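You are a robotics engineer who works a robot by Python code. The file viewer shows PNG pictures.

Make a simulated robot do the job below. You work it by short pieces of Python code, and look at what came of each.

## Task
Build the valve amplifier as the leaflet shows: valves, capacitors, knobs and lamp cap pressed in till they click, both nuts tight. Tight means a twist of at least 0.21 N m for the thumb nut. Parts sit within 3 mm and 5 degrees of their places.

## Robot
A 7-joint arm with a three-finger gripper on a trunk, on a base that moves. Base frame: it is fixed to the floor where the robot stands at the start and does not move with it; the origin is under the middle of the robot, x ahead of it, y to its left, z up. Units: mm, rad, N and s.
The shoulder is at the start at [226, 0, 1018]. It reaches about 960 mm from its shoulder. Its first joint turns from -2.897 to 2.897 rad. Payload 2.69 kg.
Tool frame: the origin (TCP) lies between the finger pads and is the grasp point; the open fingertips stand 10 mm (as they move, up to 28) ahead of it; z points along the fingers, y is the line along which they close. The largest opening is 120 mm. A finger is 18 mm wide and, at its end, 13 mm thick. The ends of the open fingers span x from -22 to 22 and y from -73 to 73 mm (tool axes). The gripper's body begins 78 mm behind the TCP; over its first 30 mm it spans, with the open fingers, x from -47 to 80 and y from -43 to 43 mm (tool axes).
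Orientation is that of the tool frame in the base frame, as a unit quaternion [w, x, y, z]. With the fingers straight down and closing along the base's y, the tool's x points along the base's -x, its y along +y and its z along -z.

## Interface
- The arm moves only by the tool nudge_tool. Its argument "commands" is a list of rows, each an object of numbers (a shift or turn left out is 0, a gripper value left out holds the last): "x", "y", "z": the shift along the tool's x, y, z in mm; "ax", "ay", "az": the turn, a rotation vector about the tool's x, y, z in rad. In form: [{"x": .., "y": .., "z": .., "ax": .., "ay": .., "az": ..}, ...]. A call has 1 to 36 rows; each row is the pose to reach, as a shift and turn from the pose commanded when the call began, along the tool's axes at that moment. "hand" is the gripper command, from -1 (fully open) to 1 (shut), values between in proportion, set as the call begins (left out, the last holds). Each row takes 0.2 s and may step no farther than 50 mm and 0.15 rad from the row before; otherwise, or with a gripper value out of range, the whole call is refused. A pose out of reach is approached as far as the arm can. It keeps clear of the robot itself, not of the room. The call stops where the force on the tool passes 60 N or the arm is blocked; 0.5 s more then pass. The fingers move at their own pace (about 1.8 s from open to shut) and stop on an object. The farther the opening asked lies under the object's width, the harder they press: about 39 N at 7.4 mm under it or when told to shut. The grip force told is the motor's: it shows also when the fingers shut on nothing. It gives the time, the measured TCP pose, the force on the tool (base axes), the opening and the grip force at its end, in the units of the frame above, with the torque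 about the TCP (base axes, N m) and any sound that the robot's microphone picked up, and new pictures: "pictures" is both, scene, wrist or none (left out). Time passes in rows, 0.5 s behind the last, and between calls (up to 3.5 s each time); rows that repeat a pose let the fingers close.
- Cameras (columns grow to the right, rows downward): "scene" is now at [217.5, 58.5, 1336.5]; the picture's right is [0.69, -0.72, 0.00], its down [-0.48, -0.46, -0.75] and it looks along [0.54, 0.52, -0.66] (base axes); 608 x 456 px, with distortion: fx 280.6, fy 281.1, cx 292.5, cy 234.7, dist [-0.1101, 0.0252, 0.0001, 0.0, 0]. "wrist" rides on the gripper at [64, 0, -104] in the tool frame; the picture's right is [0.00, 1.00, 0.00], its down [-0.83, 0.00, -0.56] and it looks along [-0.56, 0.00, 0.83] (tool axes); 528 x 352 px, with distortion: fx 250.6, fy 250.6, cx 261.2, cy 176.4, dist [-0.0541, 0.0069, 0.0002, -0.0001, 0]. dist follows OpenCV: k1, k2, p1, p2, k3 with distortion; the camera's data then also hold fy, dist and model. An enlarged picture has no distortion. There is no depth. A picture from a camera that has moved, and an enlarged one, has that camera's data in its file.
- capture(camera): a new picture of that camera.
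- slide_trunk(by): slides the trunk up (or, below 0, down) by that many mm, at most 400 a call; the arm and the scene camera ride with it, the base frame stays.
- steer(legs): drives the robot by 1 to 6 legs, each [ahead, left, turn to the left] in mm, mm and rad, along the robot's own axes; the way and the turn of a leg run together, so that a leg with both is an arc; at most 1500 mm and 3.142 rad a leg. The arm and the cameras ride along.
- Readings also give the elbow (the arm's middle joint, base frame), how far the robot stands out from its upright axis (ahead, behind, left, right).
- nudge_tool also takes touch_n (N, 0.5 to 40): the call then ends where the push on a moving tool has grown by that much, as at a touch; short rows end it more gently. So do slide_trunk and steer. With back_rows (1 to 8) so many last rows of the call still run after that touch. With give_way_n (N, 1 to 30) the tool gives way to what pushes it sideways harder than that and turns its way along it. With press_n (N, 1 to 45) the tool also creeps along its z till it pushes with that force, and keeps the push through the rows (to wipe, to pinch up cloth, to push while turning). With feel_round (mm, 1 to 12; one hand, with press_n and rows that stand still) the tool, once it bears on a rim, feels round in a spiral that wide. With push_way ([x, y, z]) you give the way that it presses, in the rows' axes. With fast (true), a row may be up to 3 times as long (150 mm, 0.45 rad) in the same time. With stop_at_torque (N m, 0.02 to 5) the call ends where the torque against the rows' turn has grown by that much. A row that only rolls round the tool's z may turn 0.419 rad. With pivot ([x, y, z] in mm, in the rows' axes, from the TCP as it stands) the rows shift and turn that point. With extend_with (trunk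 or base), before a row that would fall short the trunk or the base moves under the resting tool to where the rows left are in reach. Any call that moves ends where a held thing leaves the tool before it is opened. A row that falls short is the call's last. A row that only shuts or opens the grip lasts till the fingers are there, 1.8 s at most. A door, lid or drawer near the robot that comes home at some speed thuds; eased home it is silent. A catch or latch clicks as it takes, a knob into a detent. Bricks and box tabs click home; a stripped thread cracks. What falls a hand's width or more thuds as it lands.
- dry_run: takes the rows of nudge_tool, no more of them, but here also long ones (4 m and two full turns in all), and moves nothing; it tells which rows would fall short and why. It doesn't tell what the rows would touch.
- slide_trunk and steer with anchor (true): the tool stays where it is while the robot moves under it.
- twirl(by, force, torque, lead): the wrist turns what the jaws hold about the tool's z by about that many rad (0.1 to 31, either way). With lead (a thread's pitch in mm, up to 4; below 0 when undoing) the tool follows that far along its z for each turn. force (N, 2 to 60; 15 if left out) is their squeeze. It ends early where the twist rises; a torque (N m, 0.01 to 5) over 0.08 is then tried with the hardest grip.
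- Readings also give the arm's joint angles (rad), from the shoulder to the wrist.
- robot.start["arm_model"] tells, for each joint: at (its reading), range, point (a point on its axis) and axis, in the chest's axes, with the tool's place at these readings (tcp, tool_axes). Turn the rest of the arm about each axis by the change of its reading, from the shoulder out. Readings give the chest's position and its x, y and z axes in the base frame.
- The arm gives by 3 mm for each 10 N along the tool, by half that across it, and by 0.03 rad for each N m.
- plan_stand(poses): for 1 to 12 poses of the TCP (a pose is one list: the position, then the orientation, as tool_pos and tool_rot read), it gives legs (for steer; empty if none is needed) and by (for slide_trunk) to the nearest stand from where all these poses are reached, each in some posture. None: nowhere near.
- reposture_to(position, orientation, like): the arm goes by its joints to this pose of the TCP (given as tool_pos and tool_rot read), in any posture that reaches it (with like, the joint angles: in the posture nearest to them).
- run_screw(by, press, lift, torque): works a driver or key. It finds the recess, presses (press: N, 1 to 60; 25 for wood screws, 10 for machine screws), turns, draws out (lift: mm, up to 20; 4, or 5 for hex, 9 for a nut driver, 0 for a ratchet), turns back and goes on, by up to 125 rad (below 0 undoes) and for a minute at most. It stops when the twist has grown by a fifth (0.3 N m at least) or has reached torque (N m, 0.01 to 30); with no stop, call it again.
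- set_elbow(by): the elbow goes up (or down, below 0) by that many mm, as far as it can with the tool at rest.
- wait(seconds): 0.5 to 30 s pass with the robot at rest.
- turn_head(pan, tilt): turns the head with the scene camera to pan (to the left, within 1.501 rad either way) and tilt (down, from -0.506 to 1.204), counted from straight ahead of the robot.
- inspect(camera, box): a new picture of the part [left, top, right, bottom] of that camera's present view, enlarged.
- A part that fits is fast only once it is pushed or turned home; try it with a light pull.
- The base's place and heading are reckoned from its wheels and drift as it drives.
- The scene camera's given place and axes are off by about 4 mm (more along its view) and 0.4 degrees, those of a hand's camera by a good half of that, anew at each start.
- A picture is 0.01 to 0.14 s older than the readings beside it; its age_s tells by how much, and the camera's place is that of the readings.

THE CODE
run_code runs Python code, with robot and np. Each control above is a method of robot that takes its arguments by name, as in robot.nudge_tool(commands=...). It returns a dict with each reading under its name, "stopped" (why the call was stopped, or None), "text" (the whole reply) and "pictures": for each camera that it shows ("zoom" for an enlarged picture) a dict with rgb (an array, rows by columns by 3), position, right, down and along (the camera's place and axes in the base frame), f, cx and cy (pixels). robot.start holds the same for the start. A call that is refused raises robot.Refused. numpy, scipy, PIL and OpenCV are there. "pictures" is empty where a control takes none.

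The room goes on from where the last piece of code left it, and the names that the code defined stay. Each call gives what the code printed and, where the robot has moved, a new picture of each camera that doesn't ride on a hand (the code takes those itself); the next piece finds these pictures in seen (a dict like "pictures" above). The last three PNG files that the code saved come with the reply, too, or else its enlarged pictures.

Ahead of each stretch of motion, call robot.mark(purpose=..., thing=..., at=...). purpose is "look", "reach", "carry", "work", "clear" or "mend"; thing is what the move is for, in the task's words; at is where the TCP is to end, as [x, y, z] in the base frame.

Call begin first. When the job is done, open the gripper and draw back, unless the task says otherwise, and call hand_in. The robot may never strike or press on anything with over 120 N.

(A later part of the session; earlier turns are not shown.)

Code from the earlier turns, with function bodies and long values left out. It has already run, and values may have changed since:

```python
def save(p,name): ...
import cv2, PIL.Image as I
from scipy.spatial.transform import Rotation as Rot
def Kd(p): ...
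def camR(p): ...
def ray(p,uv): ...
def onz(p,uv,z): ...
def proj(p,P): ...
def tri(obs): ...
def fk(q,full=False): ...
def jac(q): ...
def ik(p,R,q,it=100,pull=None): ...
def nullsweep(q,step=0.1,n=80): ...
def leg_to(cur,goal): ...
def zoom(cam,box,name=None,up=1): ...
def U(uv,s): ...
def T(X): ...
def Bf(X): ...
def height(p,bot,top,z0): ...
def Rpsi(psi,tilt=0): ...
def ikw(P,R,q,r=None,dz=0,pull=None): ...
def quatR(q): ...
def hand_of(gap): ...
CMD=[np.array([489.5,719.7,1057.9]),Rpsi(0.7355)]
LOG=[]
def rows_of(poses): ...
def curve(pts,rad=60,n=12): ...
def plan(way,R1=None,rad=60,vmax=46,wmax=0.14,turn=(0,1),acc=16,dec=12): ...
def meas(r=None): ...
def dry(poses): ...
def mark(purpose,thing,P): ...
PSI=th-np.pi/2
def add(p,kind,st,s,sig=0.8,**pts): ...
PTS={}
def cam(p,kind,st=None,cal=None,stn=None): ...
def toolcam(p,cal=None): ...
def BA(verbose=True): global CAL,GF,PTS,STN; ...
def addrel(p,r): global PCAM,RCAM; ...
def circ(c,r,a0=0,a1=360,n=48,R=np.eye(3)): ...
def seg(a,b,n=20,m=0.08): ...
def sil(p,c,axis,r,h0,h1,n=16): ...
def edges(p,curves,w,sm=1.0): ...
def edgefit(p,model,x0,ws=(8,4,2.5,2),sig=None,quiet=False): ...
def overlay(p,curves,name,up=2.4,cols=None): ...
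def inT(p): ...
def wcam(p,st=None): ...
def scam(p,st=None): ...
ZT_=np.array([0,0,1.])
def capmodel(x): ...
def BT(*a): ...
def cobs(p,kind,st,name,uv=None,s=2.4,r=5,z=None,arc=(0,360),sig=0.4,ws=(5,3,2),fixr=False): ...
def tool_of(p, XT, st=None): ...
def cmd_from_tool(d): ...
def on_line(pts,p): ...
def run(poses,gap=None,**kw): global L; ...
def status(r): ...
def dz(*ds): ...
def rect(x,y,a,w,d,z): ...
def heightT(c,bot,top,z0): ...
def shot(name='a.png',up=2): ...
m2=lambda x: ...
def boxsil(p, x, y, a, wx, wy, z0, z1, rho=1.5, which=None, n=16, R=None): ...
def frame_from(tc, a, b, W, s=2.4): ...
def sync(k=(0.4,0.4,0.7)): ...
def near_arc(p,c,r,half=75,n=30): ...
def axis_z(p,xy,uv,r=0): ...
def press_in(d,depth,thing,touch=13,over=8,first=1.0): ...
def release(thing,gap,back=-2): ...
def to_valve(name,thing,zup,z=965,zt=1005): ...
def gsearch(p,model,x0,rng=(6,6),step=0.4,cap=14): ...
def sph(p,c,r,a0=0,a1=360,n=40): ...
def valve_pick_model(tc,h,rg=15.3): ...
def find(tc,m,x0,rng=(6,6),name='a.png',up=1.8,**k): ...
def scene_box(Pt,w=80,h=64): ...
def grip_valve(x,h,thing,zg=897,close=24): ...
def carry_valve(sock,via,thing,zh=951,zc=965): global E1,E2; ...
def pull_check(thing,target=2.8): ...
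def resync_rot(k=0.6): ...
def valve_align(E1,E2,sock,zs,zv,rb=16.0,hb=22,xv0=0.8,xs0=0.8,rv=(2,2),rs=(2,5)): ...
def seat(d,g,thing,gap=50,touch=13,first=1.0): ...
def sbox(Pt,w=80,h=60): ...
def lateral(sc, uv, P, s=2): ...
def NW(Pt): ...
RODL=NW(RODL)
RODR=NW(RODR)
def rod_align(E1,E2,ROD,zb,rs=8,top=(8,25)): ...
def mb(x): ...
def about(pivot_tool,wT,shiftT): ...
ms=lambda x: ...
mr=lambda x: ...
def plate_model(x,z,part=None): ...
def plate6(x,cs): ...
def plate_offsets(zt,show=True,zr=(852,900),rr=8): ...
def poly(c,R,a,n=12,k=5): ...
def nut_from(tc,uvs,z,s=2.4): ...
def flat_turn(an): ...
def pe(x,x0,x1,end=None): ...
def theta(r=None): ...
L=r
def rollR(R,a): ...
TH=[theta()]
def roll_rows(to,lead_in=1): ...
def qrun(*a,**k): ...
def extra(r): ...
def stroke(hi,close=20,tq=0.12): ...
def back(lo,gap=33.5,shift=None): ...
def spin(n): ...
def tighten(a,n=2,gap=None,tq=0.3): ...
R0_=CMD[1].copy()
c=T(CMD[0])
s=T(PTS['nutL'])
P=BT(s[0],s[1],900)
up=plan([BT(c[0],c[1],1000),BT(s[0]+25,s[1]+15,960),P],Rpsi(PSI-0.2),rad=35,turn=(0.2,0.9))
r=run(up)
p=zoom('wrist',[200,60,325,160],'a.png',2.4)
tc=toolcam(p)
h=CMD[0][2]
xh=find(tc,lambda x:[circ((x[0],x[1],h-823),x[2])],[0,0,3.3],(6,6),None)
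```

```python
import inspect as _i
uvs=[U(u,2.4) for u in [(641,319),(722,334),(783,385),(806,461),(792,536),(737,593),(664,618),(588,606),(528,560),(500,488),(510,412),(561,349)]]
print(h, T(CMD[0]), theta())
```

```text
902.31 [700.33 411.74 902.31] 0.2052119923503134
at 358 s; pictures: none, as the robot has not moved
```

```python
uvs=[(641,319),(722,334),(783,385),(806,461),(792,536),(737,593),(664,618),(588,606),(528,560),(500,488),(510,412),(561,349)]
c,Rn,an=nut_from(tc,uvs,h-822.5); t=flat_turn(an); print(c,Rn,np.degrees(an),np.degrees(t))
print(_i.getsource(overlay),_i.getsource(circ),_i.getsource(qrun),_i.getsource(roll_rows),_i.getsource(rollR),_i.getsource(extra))
zz=h-822.5
ring=np.array([[c[0]+Rn*np.cos(an+k*np.pi/6),c[1]+Rn*np.sin(an+k*np.pi/6),zz] for k in range(13)])
overlay(tc,[ring],'a.png',2.4)
print(L['text'])
```

```text
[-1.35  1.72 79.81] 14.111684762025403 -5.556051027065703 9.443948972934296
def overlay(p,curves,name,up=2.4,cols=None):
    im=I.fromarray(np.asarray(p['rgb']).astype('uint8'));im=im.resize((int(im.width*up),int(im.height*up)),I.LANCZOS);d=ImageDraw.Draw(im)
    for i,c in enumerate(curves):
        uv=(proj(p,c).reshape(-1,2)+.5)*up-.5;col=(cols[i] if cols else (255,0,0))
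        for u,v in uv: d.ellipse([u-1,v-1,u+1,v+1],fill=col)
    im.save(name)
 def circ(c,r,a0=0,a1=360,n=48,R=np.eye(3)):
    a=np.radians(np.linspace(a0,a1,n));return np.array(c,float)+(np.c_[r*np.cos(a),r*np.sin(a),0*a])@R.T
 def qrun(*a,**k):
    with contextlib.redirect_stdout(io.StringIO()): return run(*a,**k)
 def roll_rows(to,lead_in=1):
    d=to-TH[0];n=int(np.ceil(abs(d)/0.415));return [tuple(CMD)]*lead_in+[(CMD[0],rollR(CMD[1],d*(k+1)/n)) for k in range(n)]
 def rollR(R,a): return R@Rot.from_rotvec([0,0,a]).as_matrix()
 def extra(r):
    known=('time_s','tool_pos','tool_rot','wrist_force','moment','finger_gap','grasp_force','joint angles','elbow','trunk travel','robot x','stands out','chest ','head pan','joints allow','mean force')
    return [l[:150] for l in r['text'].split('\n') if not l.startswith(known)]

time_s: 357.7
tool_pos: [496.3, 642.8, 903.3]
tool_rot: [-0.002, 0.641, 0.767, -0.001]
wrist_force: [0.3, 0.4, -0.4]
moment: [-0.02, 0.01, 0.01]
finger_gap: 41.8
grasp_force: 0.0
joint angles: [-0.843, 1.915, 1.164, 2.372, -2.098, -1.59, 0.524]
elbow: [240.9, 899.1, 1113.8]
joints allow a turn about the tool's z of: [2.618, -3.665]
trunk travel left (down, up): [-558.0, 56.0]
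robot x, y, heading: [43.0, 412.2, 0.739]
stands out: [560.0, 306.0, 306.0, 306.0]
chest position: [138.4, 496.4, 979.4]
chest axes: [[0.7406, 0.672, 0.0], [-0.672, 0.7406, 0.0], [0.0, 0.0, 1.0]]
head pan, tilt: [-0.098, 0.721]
at 358 s; pictures: a.png
```

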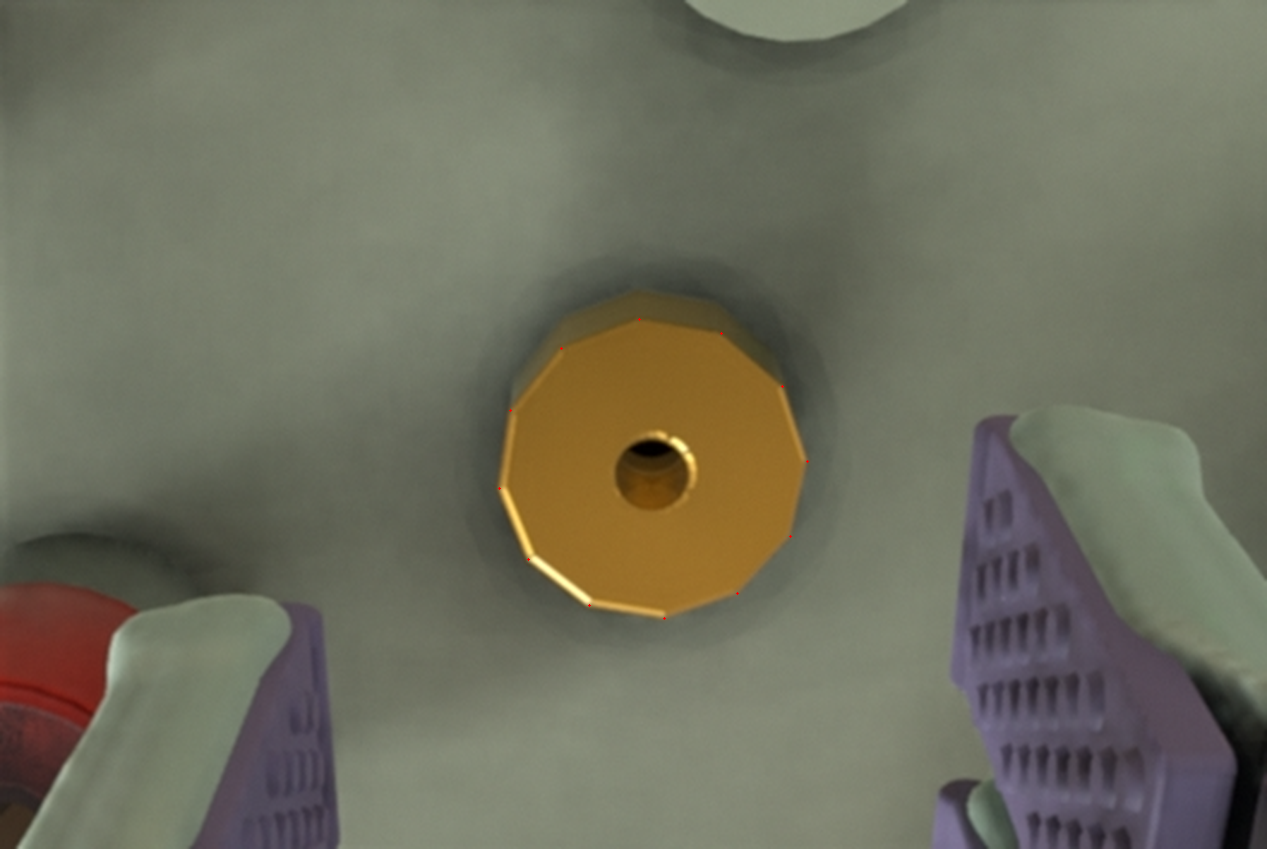

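```python
R=CMD[1]@Rot.from_rotvec([0,0,t]).as_matrix(); P=cmd_from_tool([c[0],c[1],h-841.5])-R@np.array([0.4,0.3,0])
mark('reach','thumb nut',P)
r=run(plan([P+[0,0,18],P],R,rad=15,vmax=18,dec=5,turn=(0,0.7)))
r=run(dz(0,0),gap=15)
p=zoom('wrist',[130,90,400,270],'a.png',2.0);print(T(meas()[0]),theta())
```

```text
t 359.2 T [702.3 409.2 840.6] meas-cmd [ 1.  -0.6 -0.9] rot [2. 5. 1.] F [-0.9 -0.2 -0.3] M [-0.02 -0.   -0.03] gap 41.8 grip 0.1 trunk 56.0 q [-0.8   1.83  1.33  2.44 -1.92 -1.53  0.63]
t 360.4 T [702.3 409.3 840.7] meas-cmd [ 0.9 -0.5 -0.8] rot [2. 5. 1.] F [-0.1  0.4 -0. ] M [ 0.    0.   -0.01] gap 27.2 grip 38.9 trunk 56.0 q [-0.8   1.83  1.33  2.44 -1.93 -1.53  0.63]
[702.25 409.26 840.7 ] 0.3667375365539268
at 360 s; pictures: scene, a.png
```

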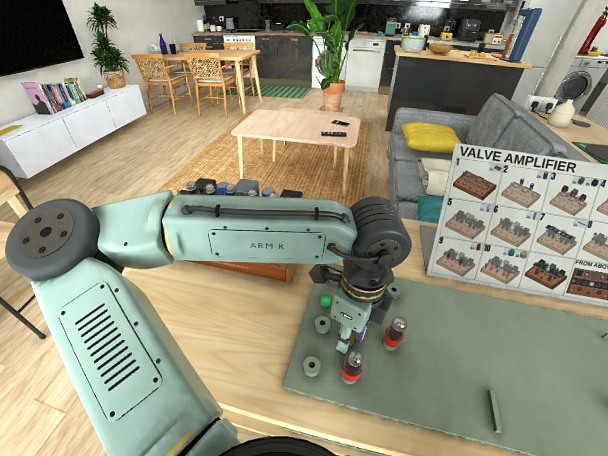

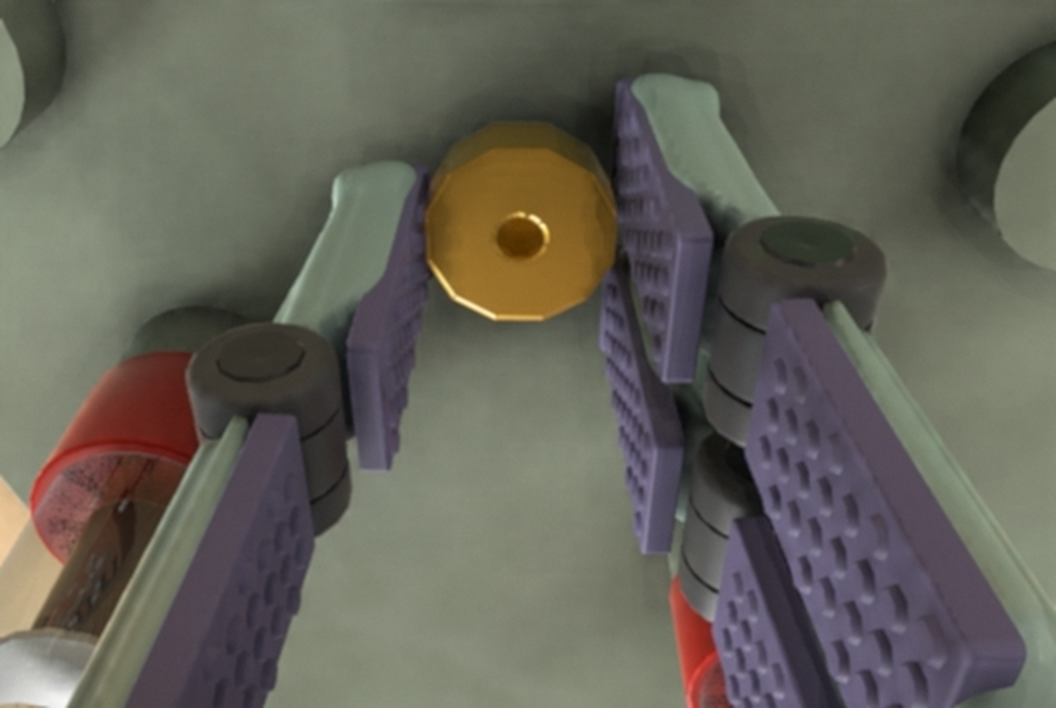

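```python
tc=toolcam(p)
print(onz(tc,U((521,235),2.0),18.3))
for k,v in PTS.items(): print(k,T(v).round(1))
print(T(RODL) if np.ndim(RODL) and len(RODL)==3 else RODL, RODL,RODR)
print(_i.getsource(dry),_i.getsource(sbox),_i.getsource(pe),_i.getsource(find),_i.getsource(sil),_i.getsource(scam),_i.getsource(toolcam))
```

```text
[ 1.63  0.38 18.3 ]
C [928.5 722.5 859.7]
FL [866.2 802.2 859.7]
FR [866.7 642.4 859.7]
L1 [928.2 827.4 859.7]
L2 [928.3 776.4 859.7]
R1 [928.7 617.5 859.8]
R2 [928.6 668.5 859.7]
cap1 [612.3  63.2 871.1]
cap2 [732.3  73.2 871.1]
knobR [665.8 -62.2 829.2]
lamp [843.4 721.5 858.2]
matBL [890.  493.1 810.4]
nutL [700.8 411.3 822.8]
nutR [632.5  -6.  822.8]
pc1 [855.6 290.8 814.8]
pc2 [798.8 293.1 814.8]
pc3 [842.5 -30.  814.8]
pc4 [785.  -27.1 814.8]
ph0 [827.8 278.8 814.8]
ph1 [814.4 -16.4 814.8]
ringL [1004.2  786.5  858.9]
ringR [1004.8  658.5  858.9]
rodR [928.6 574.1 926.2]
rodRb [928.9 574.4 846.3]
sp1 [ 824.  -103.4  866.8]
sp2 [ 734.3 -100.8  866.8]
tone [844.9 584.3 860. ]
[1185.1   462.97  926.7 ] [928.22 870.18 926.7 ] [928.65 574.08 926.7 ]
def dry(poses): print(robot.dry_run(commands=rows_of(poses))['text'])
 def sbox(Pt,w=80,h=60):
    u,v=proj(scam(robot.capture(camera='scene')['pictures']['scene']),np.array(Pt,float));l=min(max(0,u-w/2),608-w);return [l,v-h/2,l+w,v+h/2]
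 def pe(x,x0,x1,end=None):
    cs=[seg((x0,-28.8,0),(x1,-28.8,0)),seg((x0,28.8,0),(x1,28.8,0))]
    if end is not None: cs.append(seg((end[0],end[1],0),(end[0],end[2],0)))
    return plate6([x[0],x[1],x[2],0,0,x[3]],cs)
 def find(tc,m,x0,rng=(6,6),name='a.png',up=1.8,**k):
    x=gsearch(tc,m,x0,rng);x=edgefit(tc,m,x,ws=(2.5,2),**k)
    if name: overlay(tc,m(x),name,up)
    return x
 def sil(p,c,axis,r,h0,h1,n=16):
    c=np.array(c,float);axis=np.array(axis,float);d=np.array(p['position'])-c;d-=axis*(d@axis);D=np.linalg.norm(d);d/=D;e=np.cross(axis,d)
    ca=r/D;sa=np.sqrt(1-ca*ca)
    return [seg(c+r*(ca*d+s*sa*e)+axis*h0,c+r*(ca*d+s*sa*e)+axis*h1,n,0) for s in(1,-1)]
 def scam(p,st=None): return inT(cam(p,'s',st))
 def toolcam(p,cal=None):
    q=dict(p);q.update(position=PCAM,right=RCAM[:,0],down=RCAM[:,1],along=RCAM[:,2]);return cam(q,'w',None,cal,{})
at 360 s; pictures: none, as the robot has not moved
```

```python
ms=lambda x:[circ((x[0],x[1],18.3),3.6)]
Rn0=Rpsi(PSI+0.004)
p0=T(CMD[0])
way=[BT(p0[0],p0[1],945),BT(790,600,1012),BT(915,845,1008),BT(927.8,862,990)]
poses=plan(way,Rn0,rad=45,vmax=46,turn=(0.15,0.8),dec=8)
print(len(poses));dry(poses)
print(np.array([T(a) for a,b in poses]).round())
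```

```text
18
every row is in reach
[[ 701.  410.  851.]
 [ 701.  410.  875.]
 [ 702.  411.  913.]
 [ 711.  431.  950.]
 [ 729.  468.  966.]
 [ 746.  506.  979.]
 [ 764.  544.  992.]
 [ 782.  583. 1005.]
 [ 801.  622. 1011.]
 [ 821.  661. 1011.]
 [ 841.  700. 1010.]
 [ 861.  740. 1010.]
 [ 880.  777. 1009.]
 [ 896.  808. 1009.]
 [ 909.  832. 1006.]
 [ 919.  849. 1000.]
 [ 925.  858.  993.]
 [ 928.  862.  990.]]
at 360 s; pictures: scene
```

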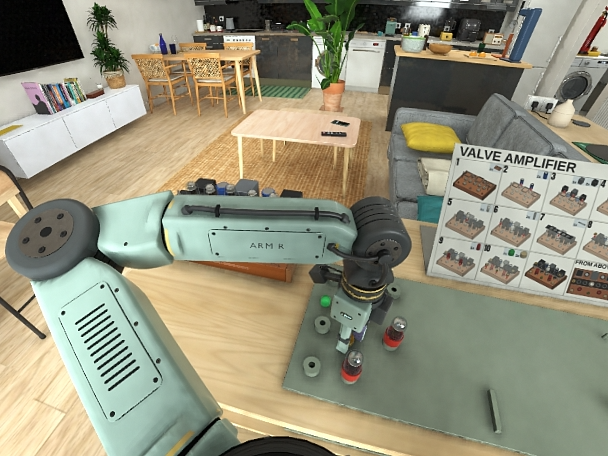

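```python
mark('carry','thumb nut',BT(928.2,868.6,945))
r=run(poses)
E1=zoom('wrist',[180,60,345,200],'a.png',2.2);E2=zoom('scene',sbox((928,868,940),80,70),'b.png',2)
```

```text
t 364.4 T [930.8 860.7 989.8] meas-cmd [ 3.  -1.3 -0.2] rot [ 2.  4. -8.] F [-0.   0.8 -0.2] M [-0.01 -0.01  0.  ] gap 27.2 grip 39.0 trunk 56.0 q [-0.6   1.9   1.43  0.54 -1.62 -1.92  1.96]
at 364 s; pictures: scene, a.png, b.png
```

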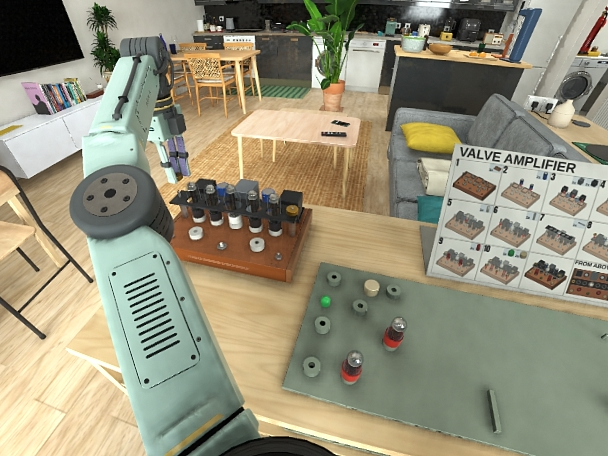

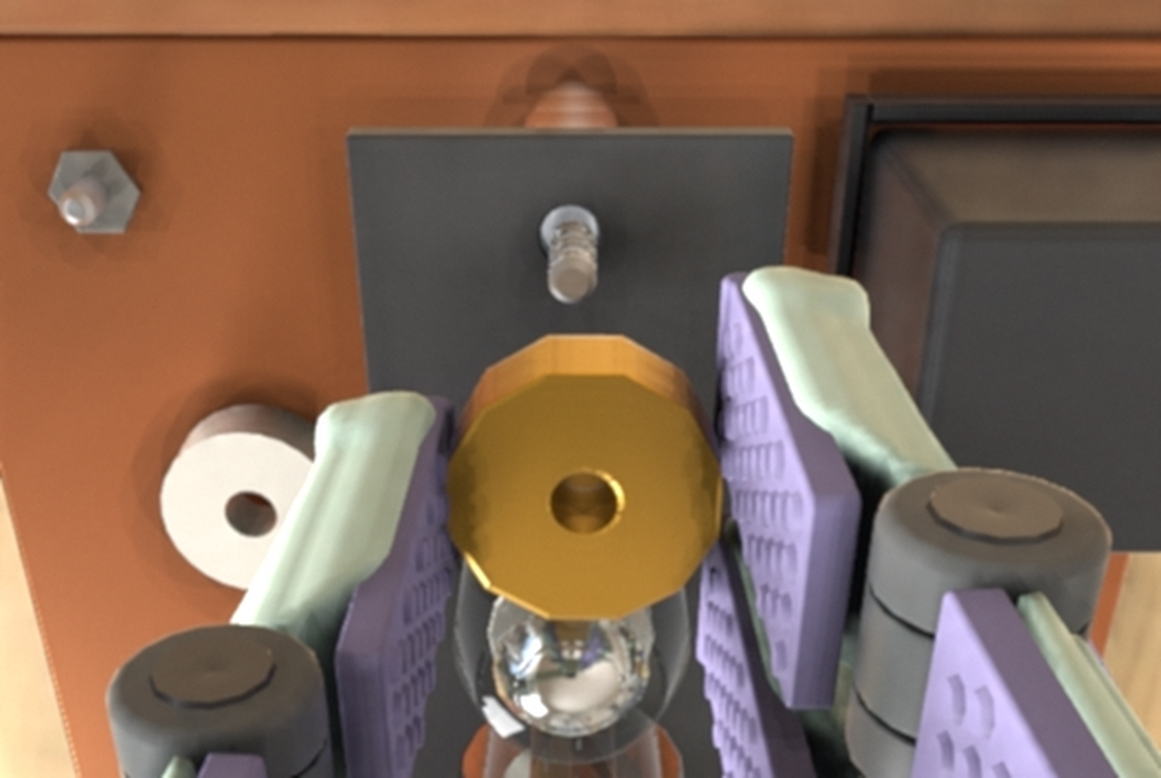

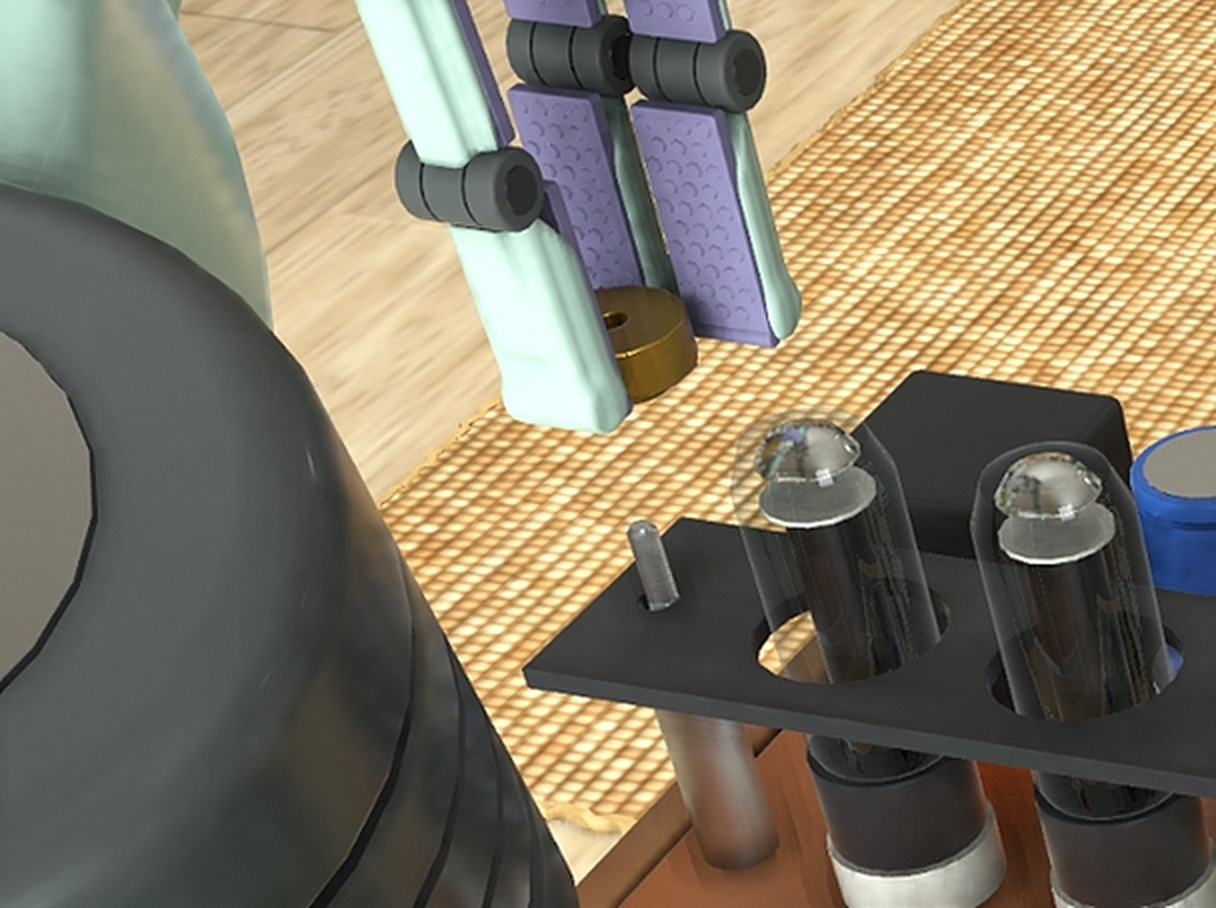

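```python
tc=toolcam(E1);h=meas()[0][2]
rt=onz(tc,U((571,277),2.2),h-926.7);rb=onz(tc,U((570,232),2.2),h-909);hole=onz(tc,U((586,502),2.2),18.3)
print(rt,rb,hole)
xh=find(tc,lambda x:[circ((x[0],x[1],18.3),3.6)],hole[:2],(1,1),None)
xp=find(tc,lambda x:pe([x[0],x[1],h-909,x[2]],-25,13,end=(13,-28,28)) if False else pe([x[0],x[1],h-909,x[2]],-20,12),[rt[0],rt[1],0],(0,2),None,sig=[0.01,9,0.1])
print(xh,xp)
overlay(tc,[circ((xh[0],xh[1],18.3),3.6),circ((rt[0],rt[1],h-926.7),2.6),circ((rt[0],rt[1],h-909),3.2)]+pe([xp[0],xp[1],h-909,xp[2]],-20,12),'a.png',2.2)
Pm,Rm=meas();print('rod in T',T(Pm+Rm@rt),T(Pm+Rm@rb), 'cmd',T(CMD[0]))
sc=scam(E2);print(onz(sc,U((642,526),2),926.7),onz(sc,U((613,320),2),h-18.3),T(Pm+Rm@np.r_[xh,18.3]))
```

```text
[ 9.33 -1.36 63.1 ] [ 9.61 -1.59 80.8 ] [ 1.24  0.43 18.3 ]
   fit [1.03 0.39] inl 31/48 med 0.62
   fit [ 9.33 -1.84 -0.  ] inl 25/40 med 0.37
[1.03 0.39] [ 9.33 -1.84 -0.  ]
rod in T [929.18 870.14 926.73] [928.88 870.47 909.03] cmd [927.8 862.  990. ]
[927.83 869.68 926.7 ] [931.03 864.06 971.5 ] [931.07 861.74 971.5 ]
at 364 s; pictures: a.png
```

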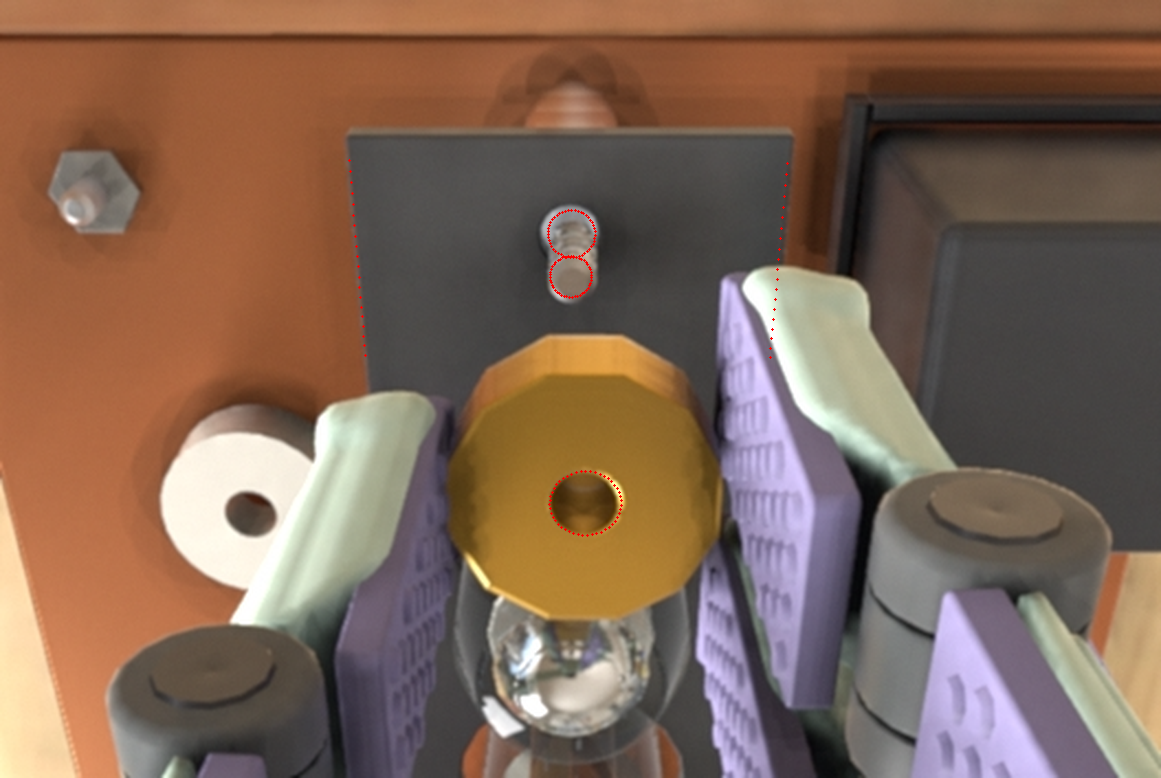

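```python
sync((0.3,0.3,0.7))
P=cmd_from_tool([7.8,-1.8,h-961.5])
r=run(plan([P+[0,0,12],P],rad=10,vmax=14,dec=4))
E1=zoom('wrist',[180,60,345,200],'a.png',2.2);E2=zoom('scene',sbox((928,868,930),50,44),'b.png',2)
```

```text
t 365.5 T [929.  870.1 961.1] meas-cmd [ 2.2  0.7 -0.5] rot [ 2.  4. -8.] F [-0.8 -0.1 -1.4] M [-0.03 -0.01  0.02] gap 27.2 grip 38.8 trunk 56.0 q [-0.65  1.85  1.41  0.63 -1.61 -1.89  1.92]
at 366 s; pictures: scene, a.png, b.png
```

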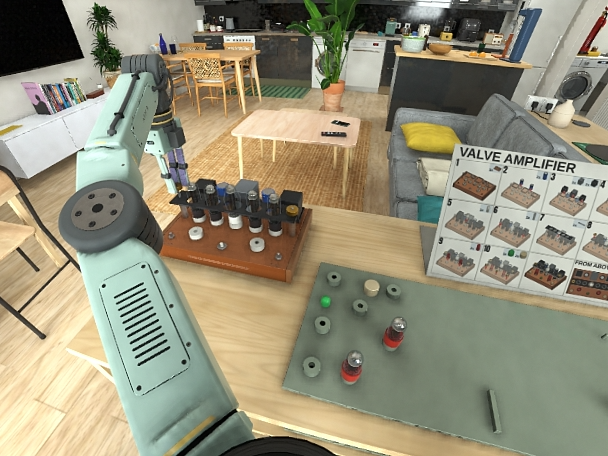

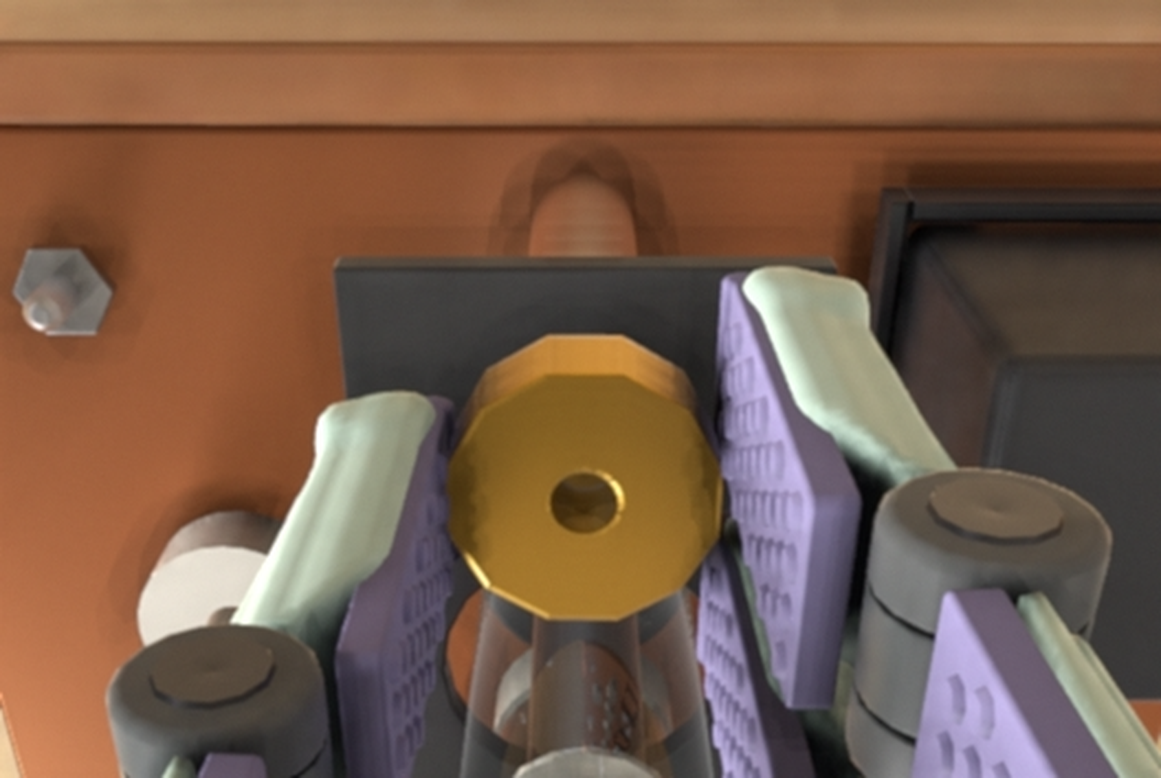

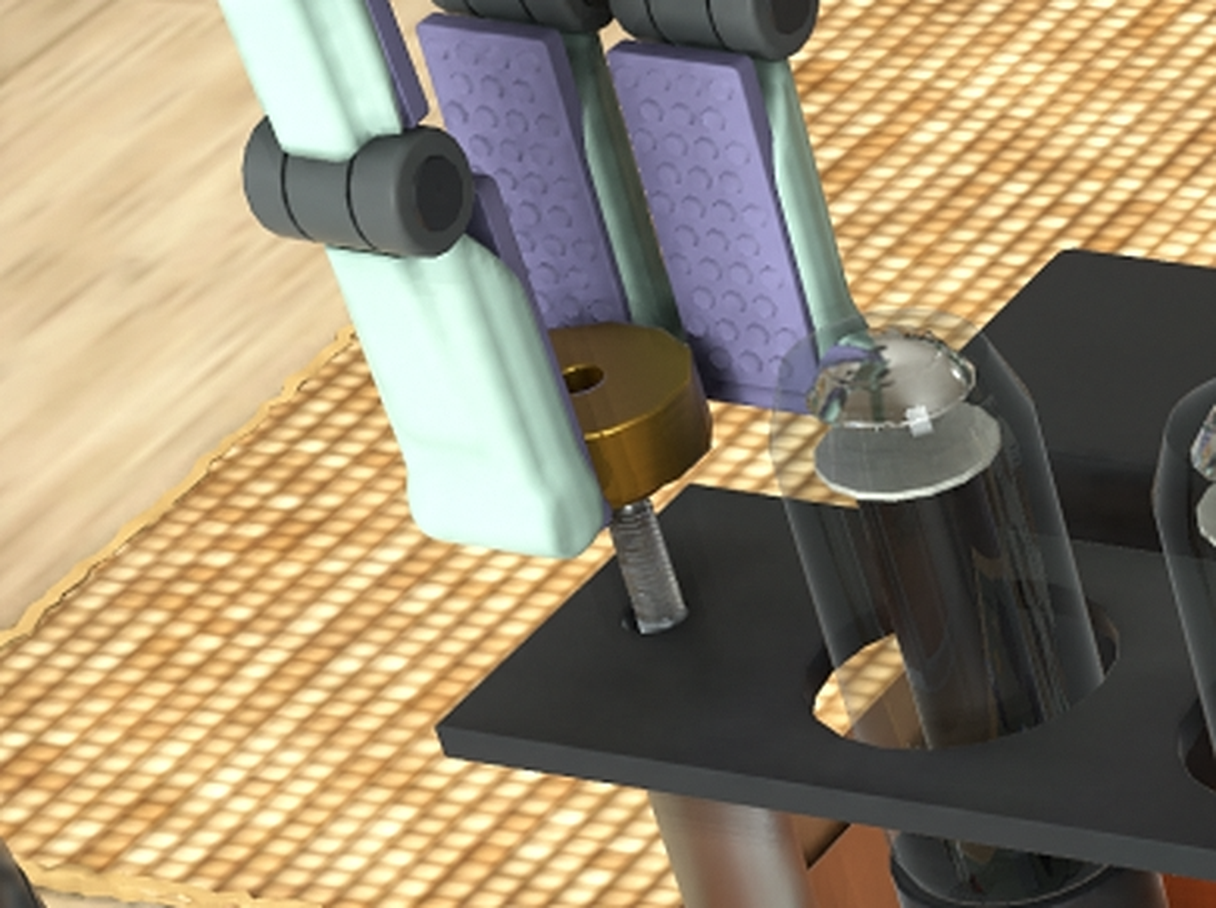

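```python
tc2=toolcam(E1);h2=meas()[0][2]
a1=[onz(tc,U(u,2.2),h-909) for u in [(348,131),(792,131)]];a2=[onz(tc2,U(u,2.2),h2-909) for u in [(335,260),(834,260)]]
print(np.array(a1).round(2),np.array(a2).round(2));d=np.mean(a2,0)-np.mean(a1,0);print('rod now',rt[:2]+d[:2],'hole',xh)
sc=scam(E2)
ma=lambda x:sil(sc,(928.2,x[1],0),ZT_,3,910,922);xa=find(sc,ma,[0,870.2],(0,4),None,sig=[0.01,9])
mb=lambda x:[circ((x[0],x[1],h2-18.3),3.6)]
hh=onz(sc,U((580,379),2),h2-18.3);print(xa,hh)
overlay(sc,ma(xa)+mb([928.2,xa[1]])+[circ((928.2,xa[1],h2-18.3),14),circ((928.2,xa[1],h2-30.3),14,180,320)],'b.png',2)
```

```text
[[ 22.53 -30.51  80.8 ]
 [ 22.9   27.18  80.8 ]] [[ 14.81 -28.63  52.1 ]
 [ 15.2   29.06  52.1 ]]
rod now [1.61 0.52] hole [1.03 0.39]
   fit [  0.   870.47] inl 31/32 med 0.29
[  0.   870.47] [928.75 871.73 942.8 ]
at 366 s; pictures: b.png
```

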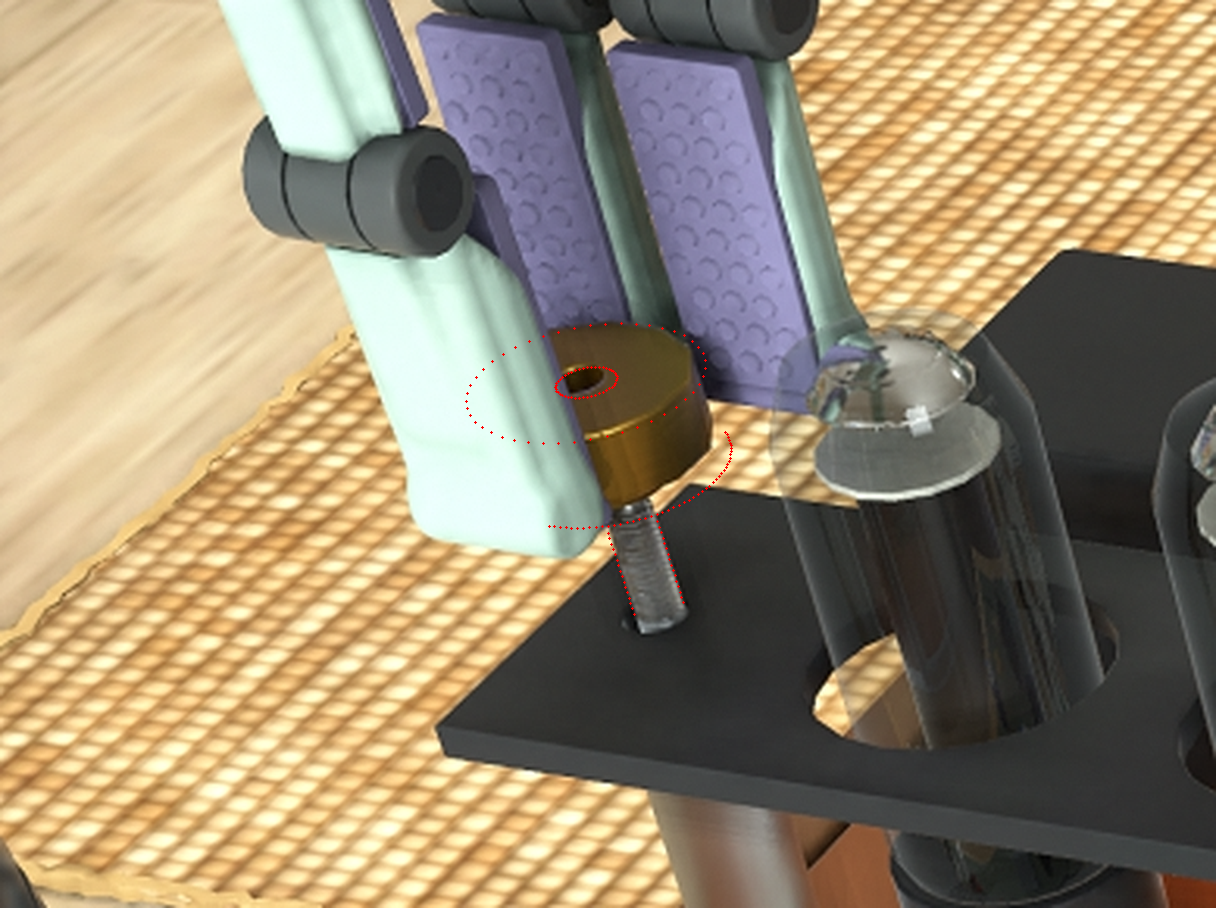

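```python
c0=CMD[0].copy();sh=BT(0,-0.6,0)-BT(0,0,0)
poses=[(c0+sh*min(1,(k+1)/2)+[0,0,-d],CMD[1]) for k,d in enumerate([1.5,3,5,7,9,11,13,15,17,19])]
r=run(poses,touch_n=4);print(r['stopped'],extra(r))
E1=zoom('wrist',[180,60,345,200],'a.png',2.2);E2=zoom('scene',sbox((928,868,925),50,44),'b.png',2)
```

```text
t 367.0 T [928.1 869.1 957.5] meas-cmd [1.2 0.3 0. ] rot [ 3.  2. -8.] F [-0.1 -0.1 -0.2] M [ 0.01  0.04 -0.01] gap 27.2 grip 39.1 trunk 56.0 q [-0.66  1.86  1.45  0.64 -1.65 -1.87  1.92]
  >> stopped in row 5: the force on the tool changed by as much as was asked; the commanded pose now lies on the row's line, as far along as the tool got
stopped in row 5: the force on the tool changed by as much as was asked; the commanded pose now lies on the row's line, as far along as the tool got ["stopped in row 5: the force on the tool changed by as much as was asked; the commanded pose now lies on the row's line, as far along as the tool got"]
at 367 s; pictures: scene, a.png, b.png
```

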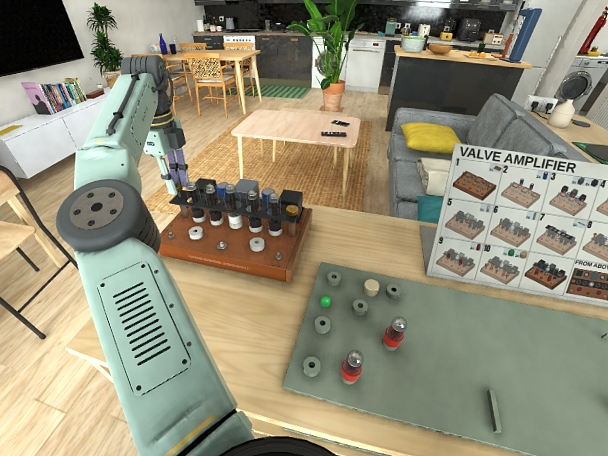

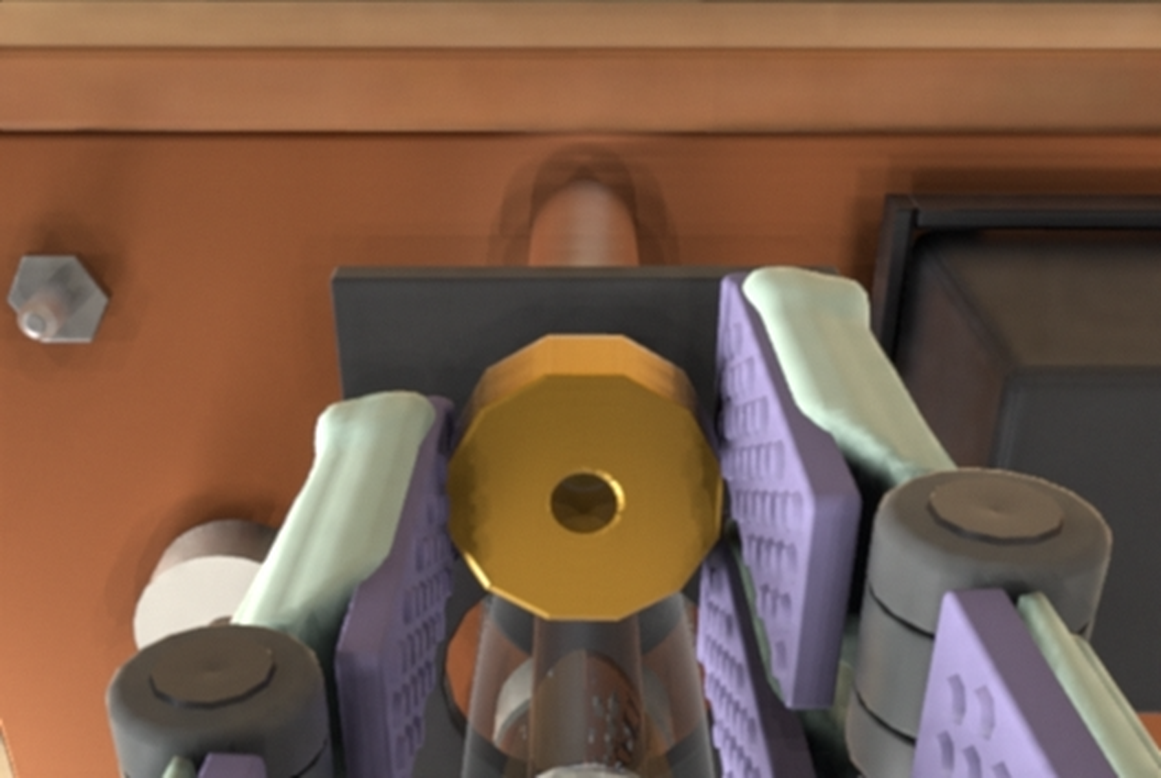

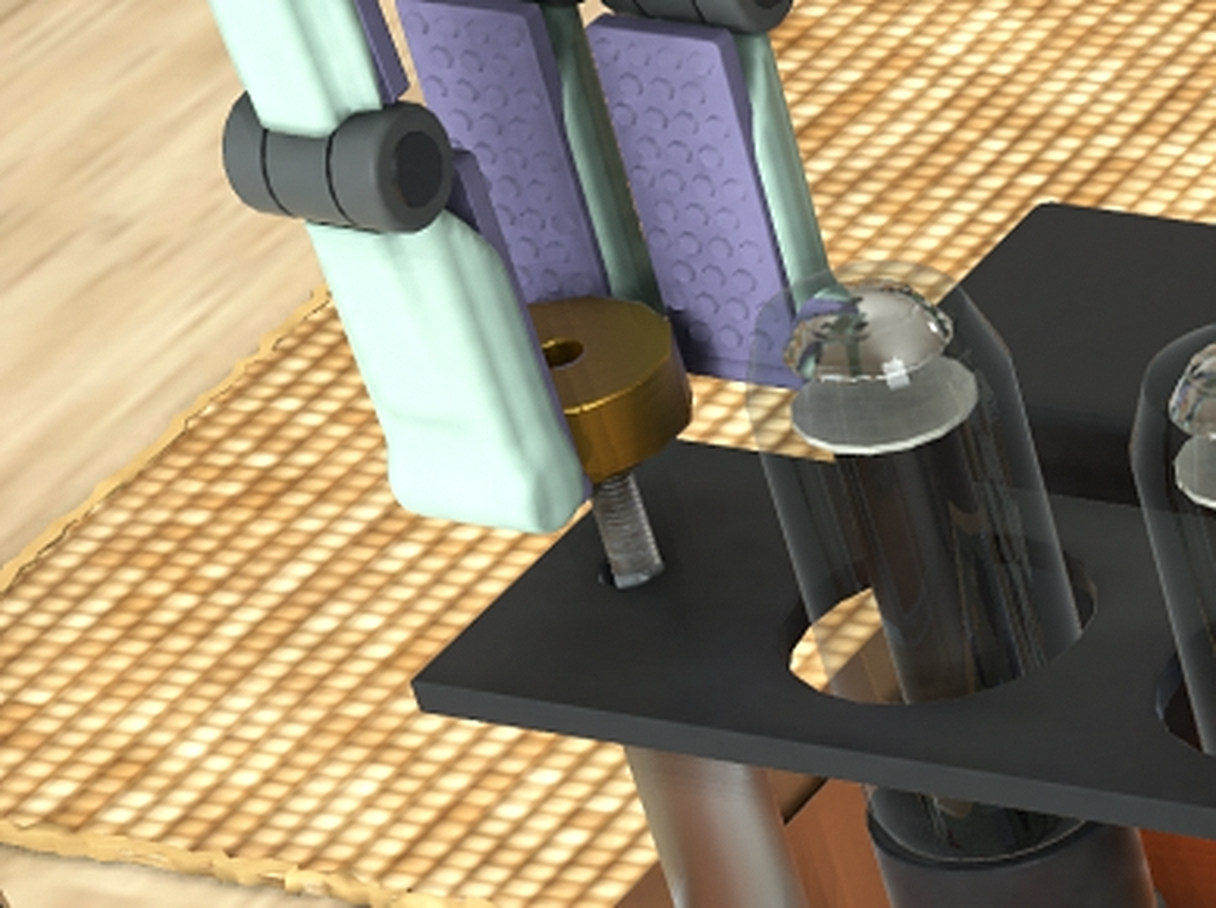

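```python
E3=zoom('scene',sbox((928,868,928),26,26),'b.png',2);sc=scam(E3);h3=meas()[0][2]
tc3=toolcam(E1)
a3=[onz(tc3,U(u,2.2),h3-909) for u in [(333,269),(838,269)]];d=np.mean(a3,0)-np.mean(a1,0);print(np.array(a3).round(2),'rod now',rt[:2]+d[:2])
ma=lambda x:sil(sc,(928.2,x[1],0),ZT_,3,910,921);xa=find(sc,ma,[0,870.2],(0,4),None,sig=[0.01,9])
def dod(c,z,r=14.0,a0=0): 
    V=[np.array([c[0]+r*np.cos(a0+np.pi/12+k*np.pi/6),c[1]+r*np.sin(a0+np.pi/12+k*np.pi/6),z]) for k in range(13)]
    return [seg(V[k],V[k+1],8,0) for k in range(12)]
zt=h3-18.3
overlay(sc,ma(xa)+[circ((928.2,xa[1],zt),3.2)]+dod((928.2,xa[1]),zt)+dod((928.2,xa[1]),zt-10)[6:11],'b.png',2)
```

```text
[[ 14.94 -28.31  48.5 ]
 [ 15.32  28.94  48.5 ]] rod now [1.74 0.62]
   fit [  0.   870.53] inl 29/32 med 0.45
at 367 s; pictures: b.png
```

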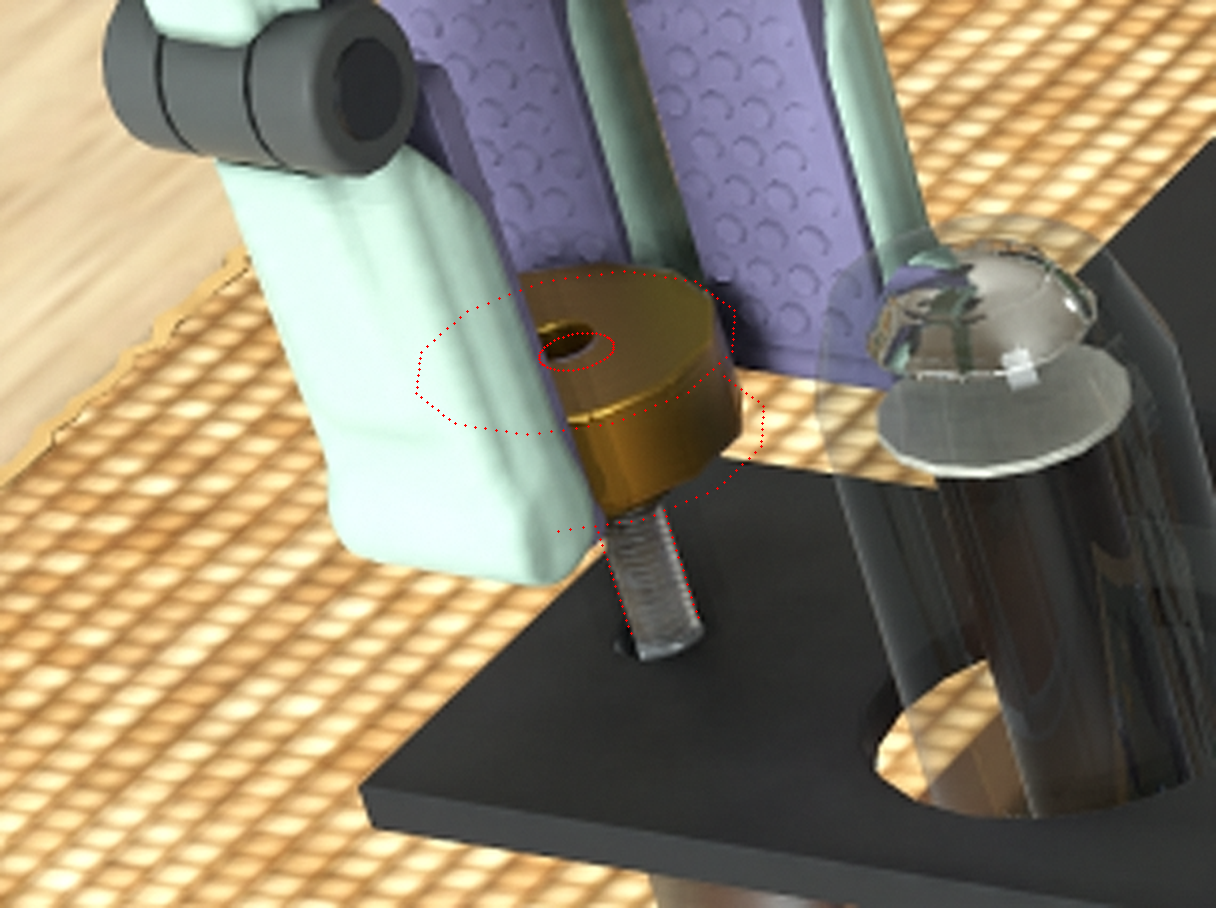

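```python
E4=zoom('wrist',[225,115,305,175],None)
a=np.asarray(E4['rgb']).astype(float);a=255*(a/255)**0.6
I.fromarray(a.astype('uint8')).resize((a.shape[1]*2,a.shape[0]*2),I.LANCZOS).save('a.png')
print(E4['f'],a.shape)
print([ (l['time_s'],T(l['tool_pos']).round(1),l['wrist_force'],l['moment']) for l in LOG[-4:]])
```

```text
1471.9 (354, 528, 3)
[(360.4, array([702.3, 409.3, 840.7]), [-0.4, 0.0, 0.5], [0.0, 0.0, -0.01]), (364.4, array([930.8, 860.7, 989.8]), [-0.3, 0.7, -0.2], [-0.01, -0.01, 0.0]), (365.5, array([929. , 870.1, 961.1]), [-0.7, -0.4, -1.4], [-0.02, -0.02, 0.02]), (367.0, array([928.1, 869.1, 957.5]), [-0.1, -0.1, -0.2], [-0.01, 0.04, -0.01])]
at 367 s; pictures: a.png
```

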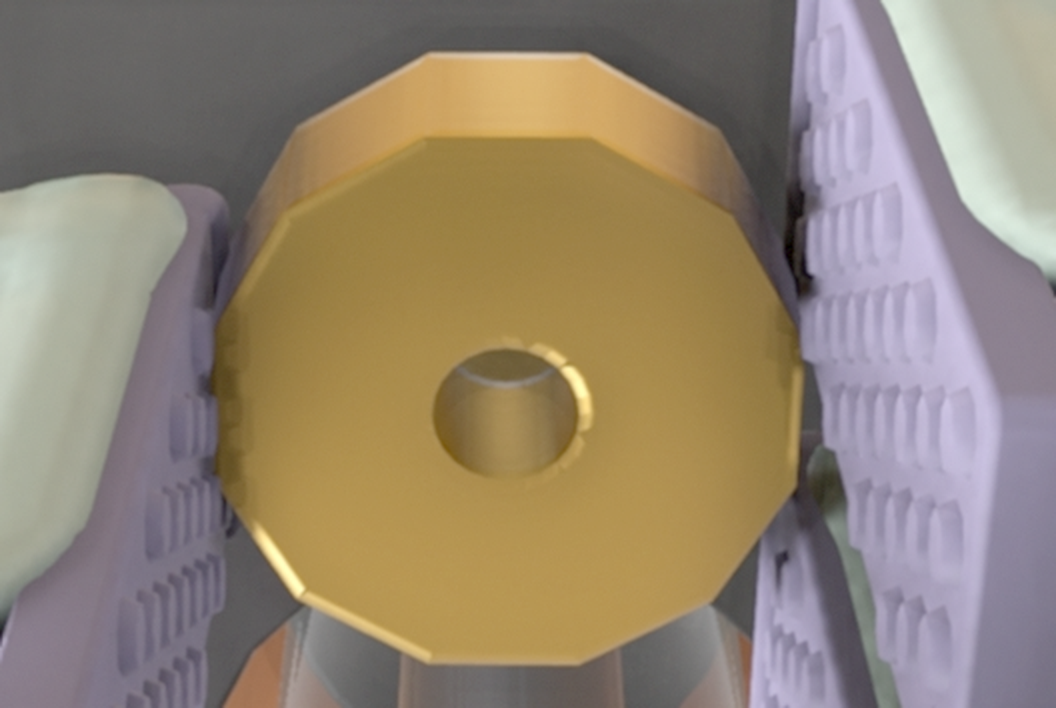

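```python
c0=CMD[0].copy();sh=BT(0,-2.0,0)-BT(0,0,0)
poses=[(c0+sh*0.6+[0,0,0.8],CMD[1]),(c0+sh+[0,0,0.8],CMD[1])]+[(c0+sh+[0,0,-d],CMD[1]) for d in [0,1.2,2.5,4,6,8,10,12,14,16]]
r=run(poses,touch_n=4)
E1=zoom('wrist',[180,60,345,200],'a.png',2.2);E2=zoom('scene',sbox((928,868,925),26,26),'b.png',2)
```

```text
t 368.7 T [928.3 868.3 957.7] meas-cmd [ 1.5 -0.1 -0.1] rot [ 3.  2. -8.] F [ 0.1  0.8 -0.1] M [ 0.04 -0.05 -0.02] gap 27.2 grip 39.0 trunk 56.0 q [-0.67  1.85  1.45  0.65 -1.65 -1.87  1.91]
  >> stopped in row 6: the force on the tool changed by as much as was asked; the commanded pose now lies on the row's line, as far along as the tool got
at 369 s; pictures: scene, a.png, b.png
```

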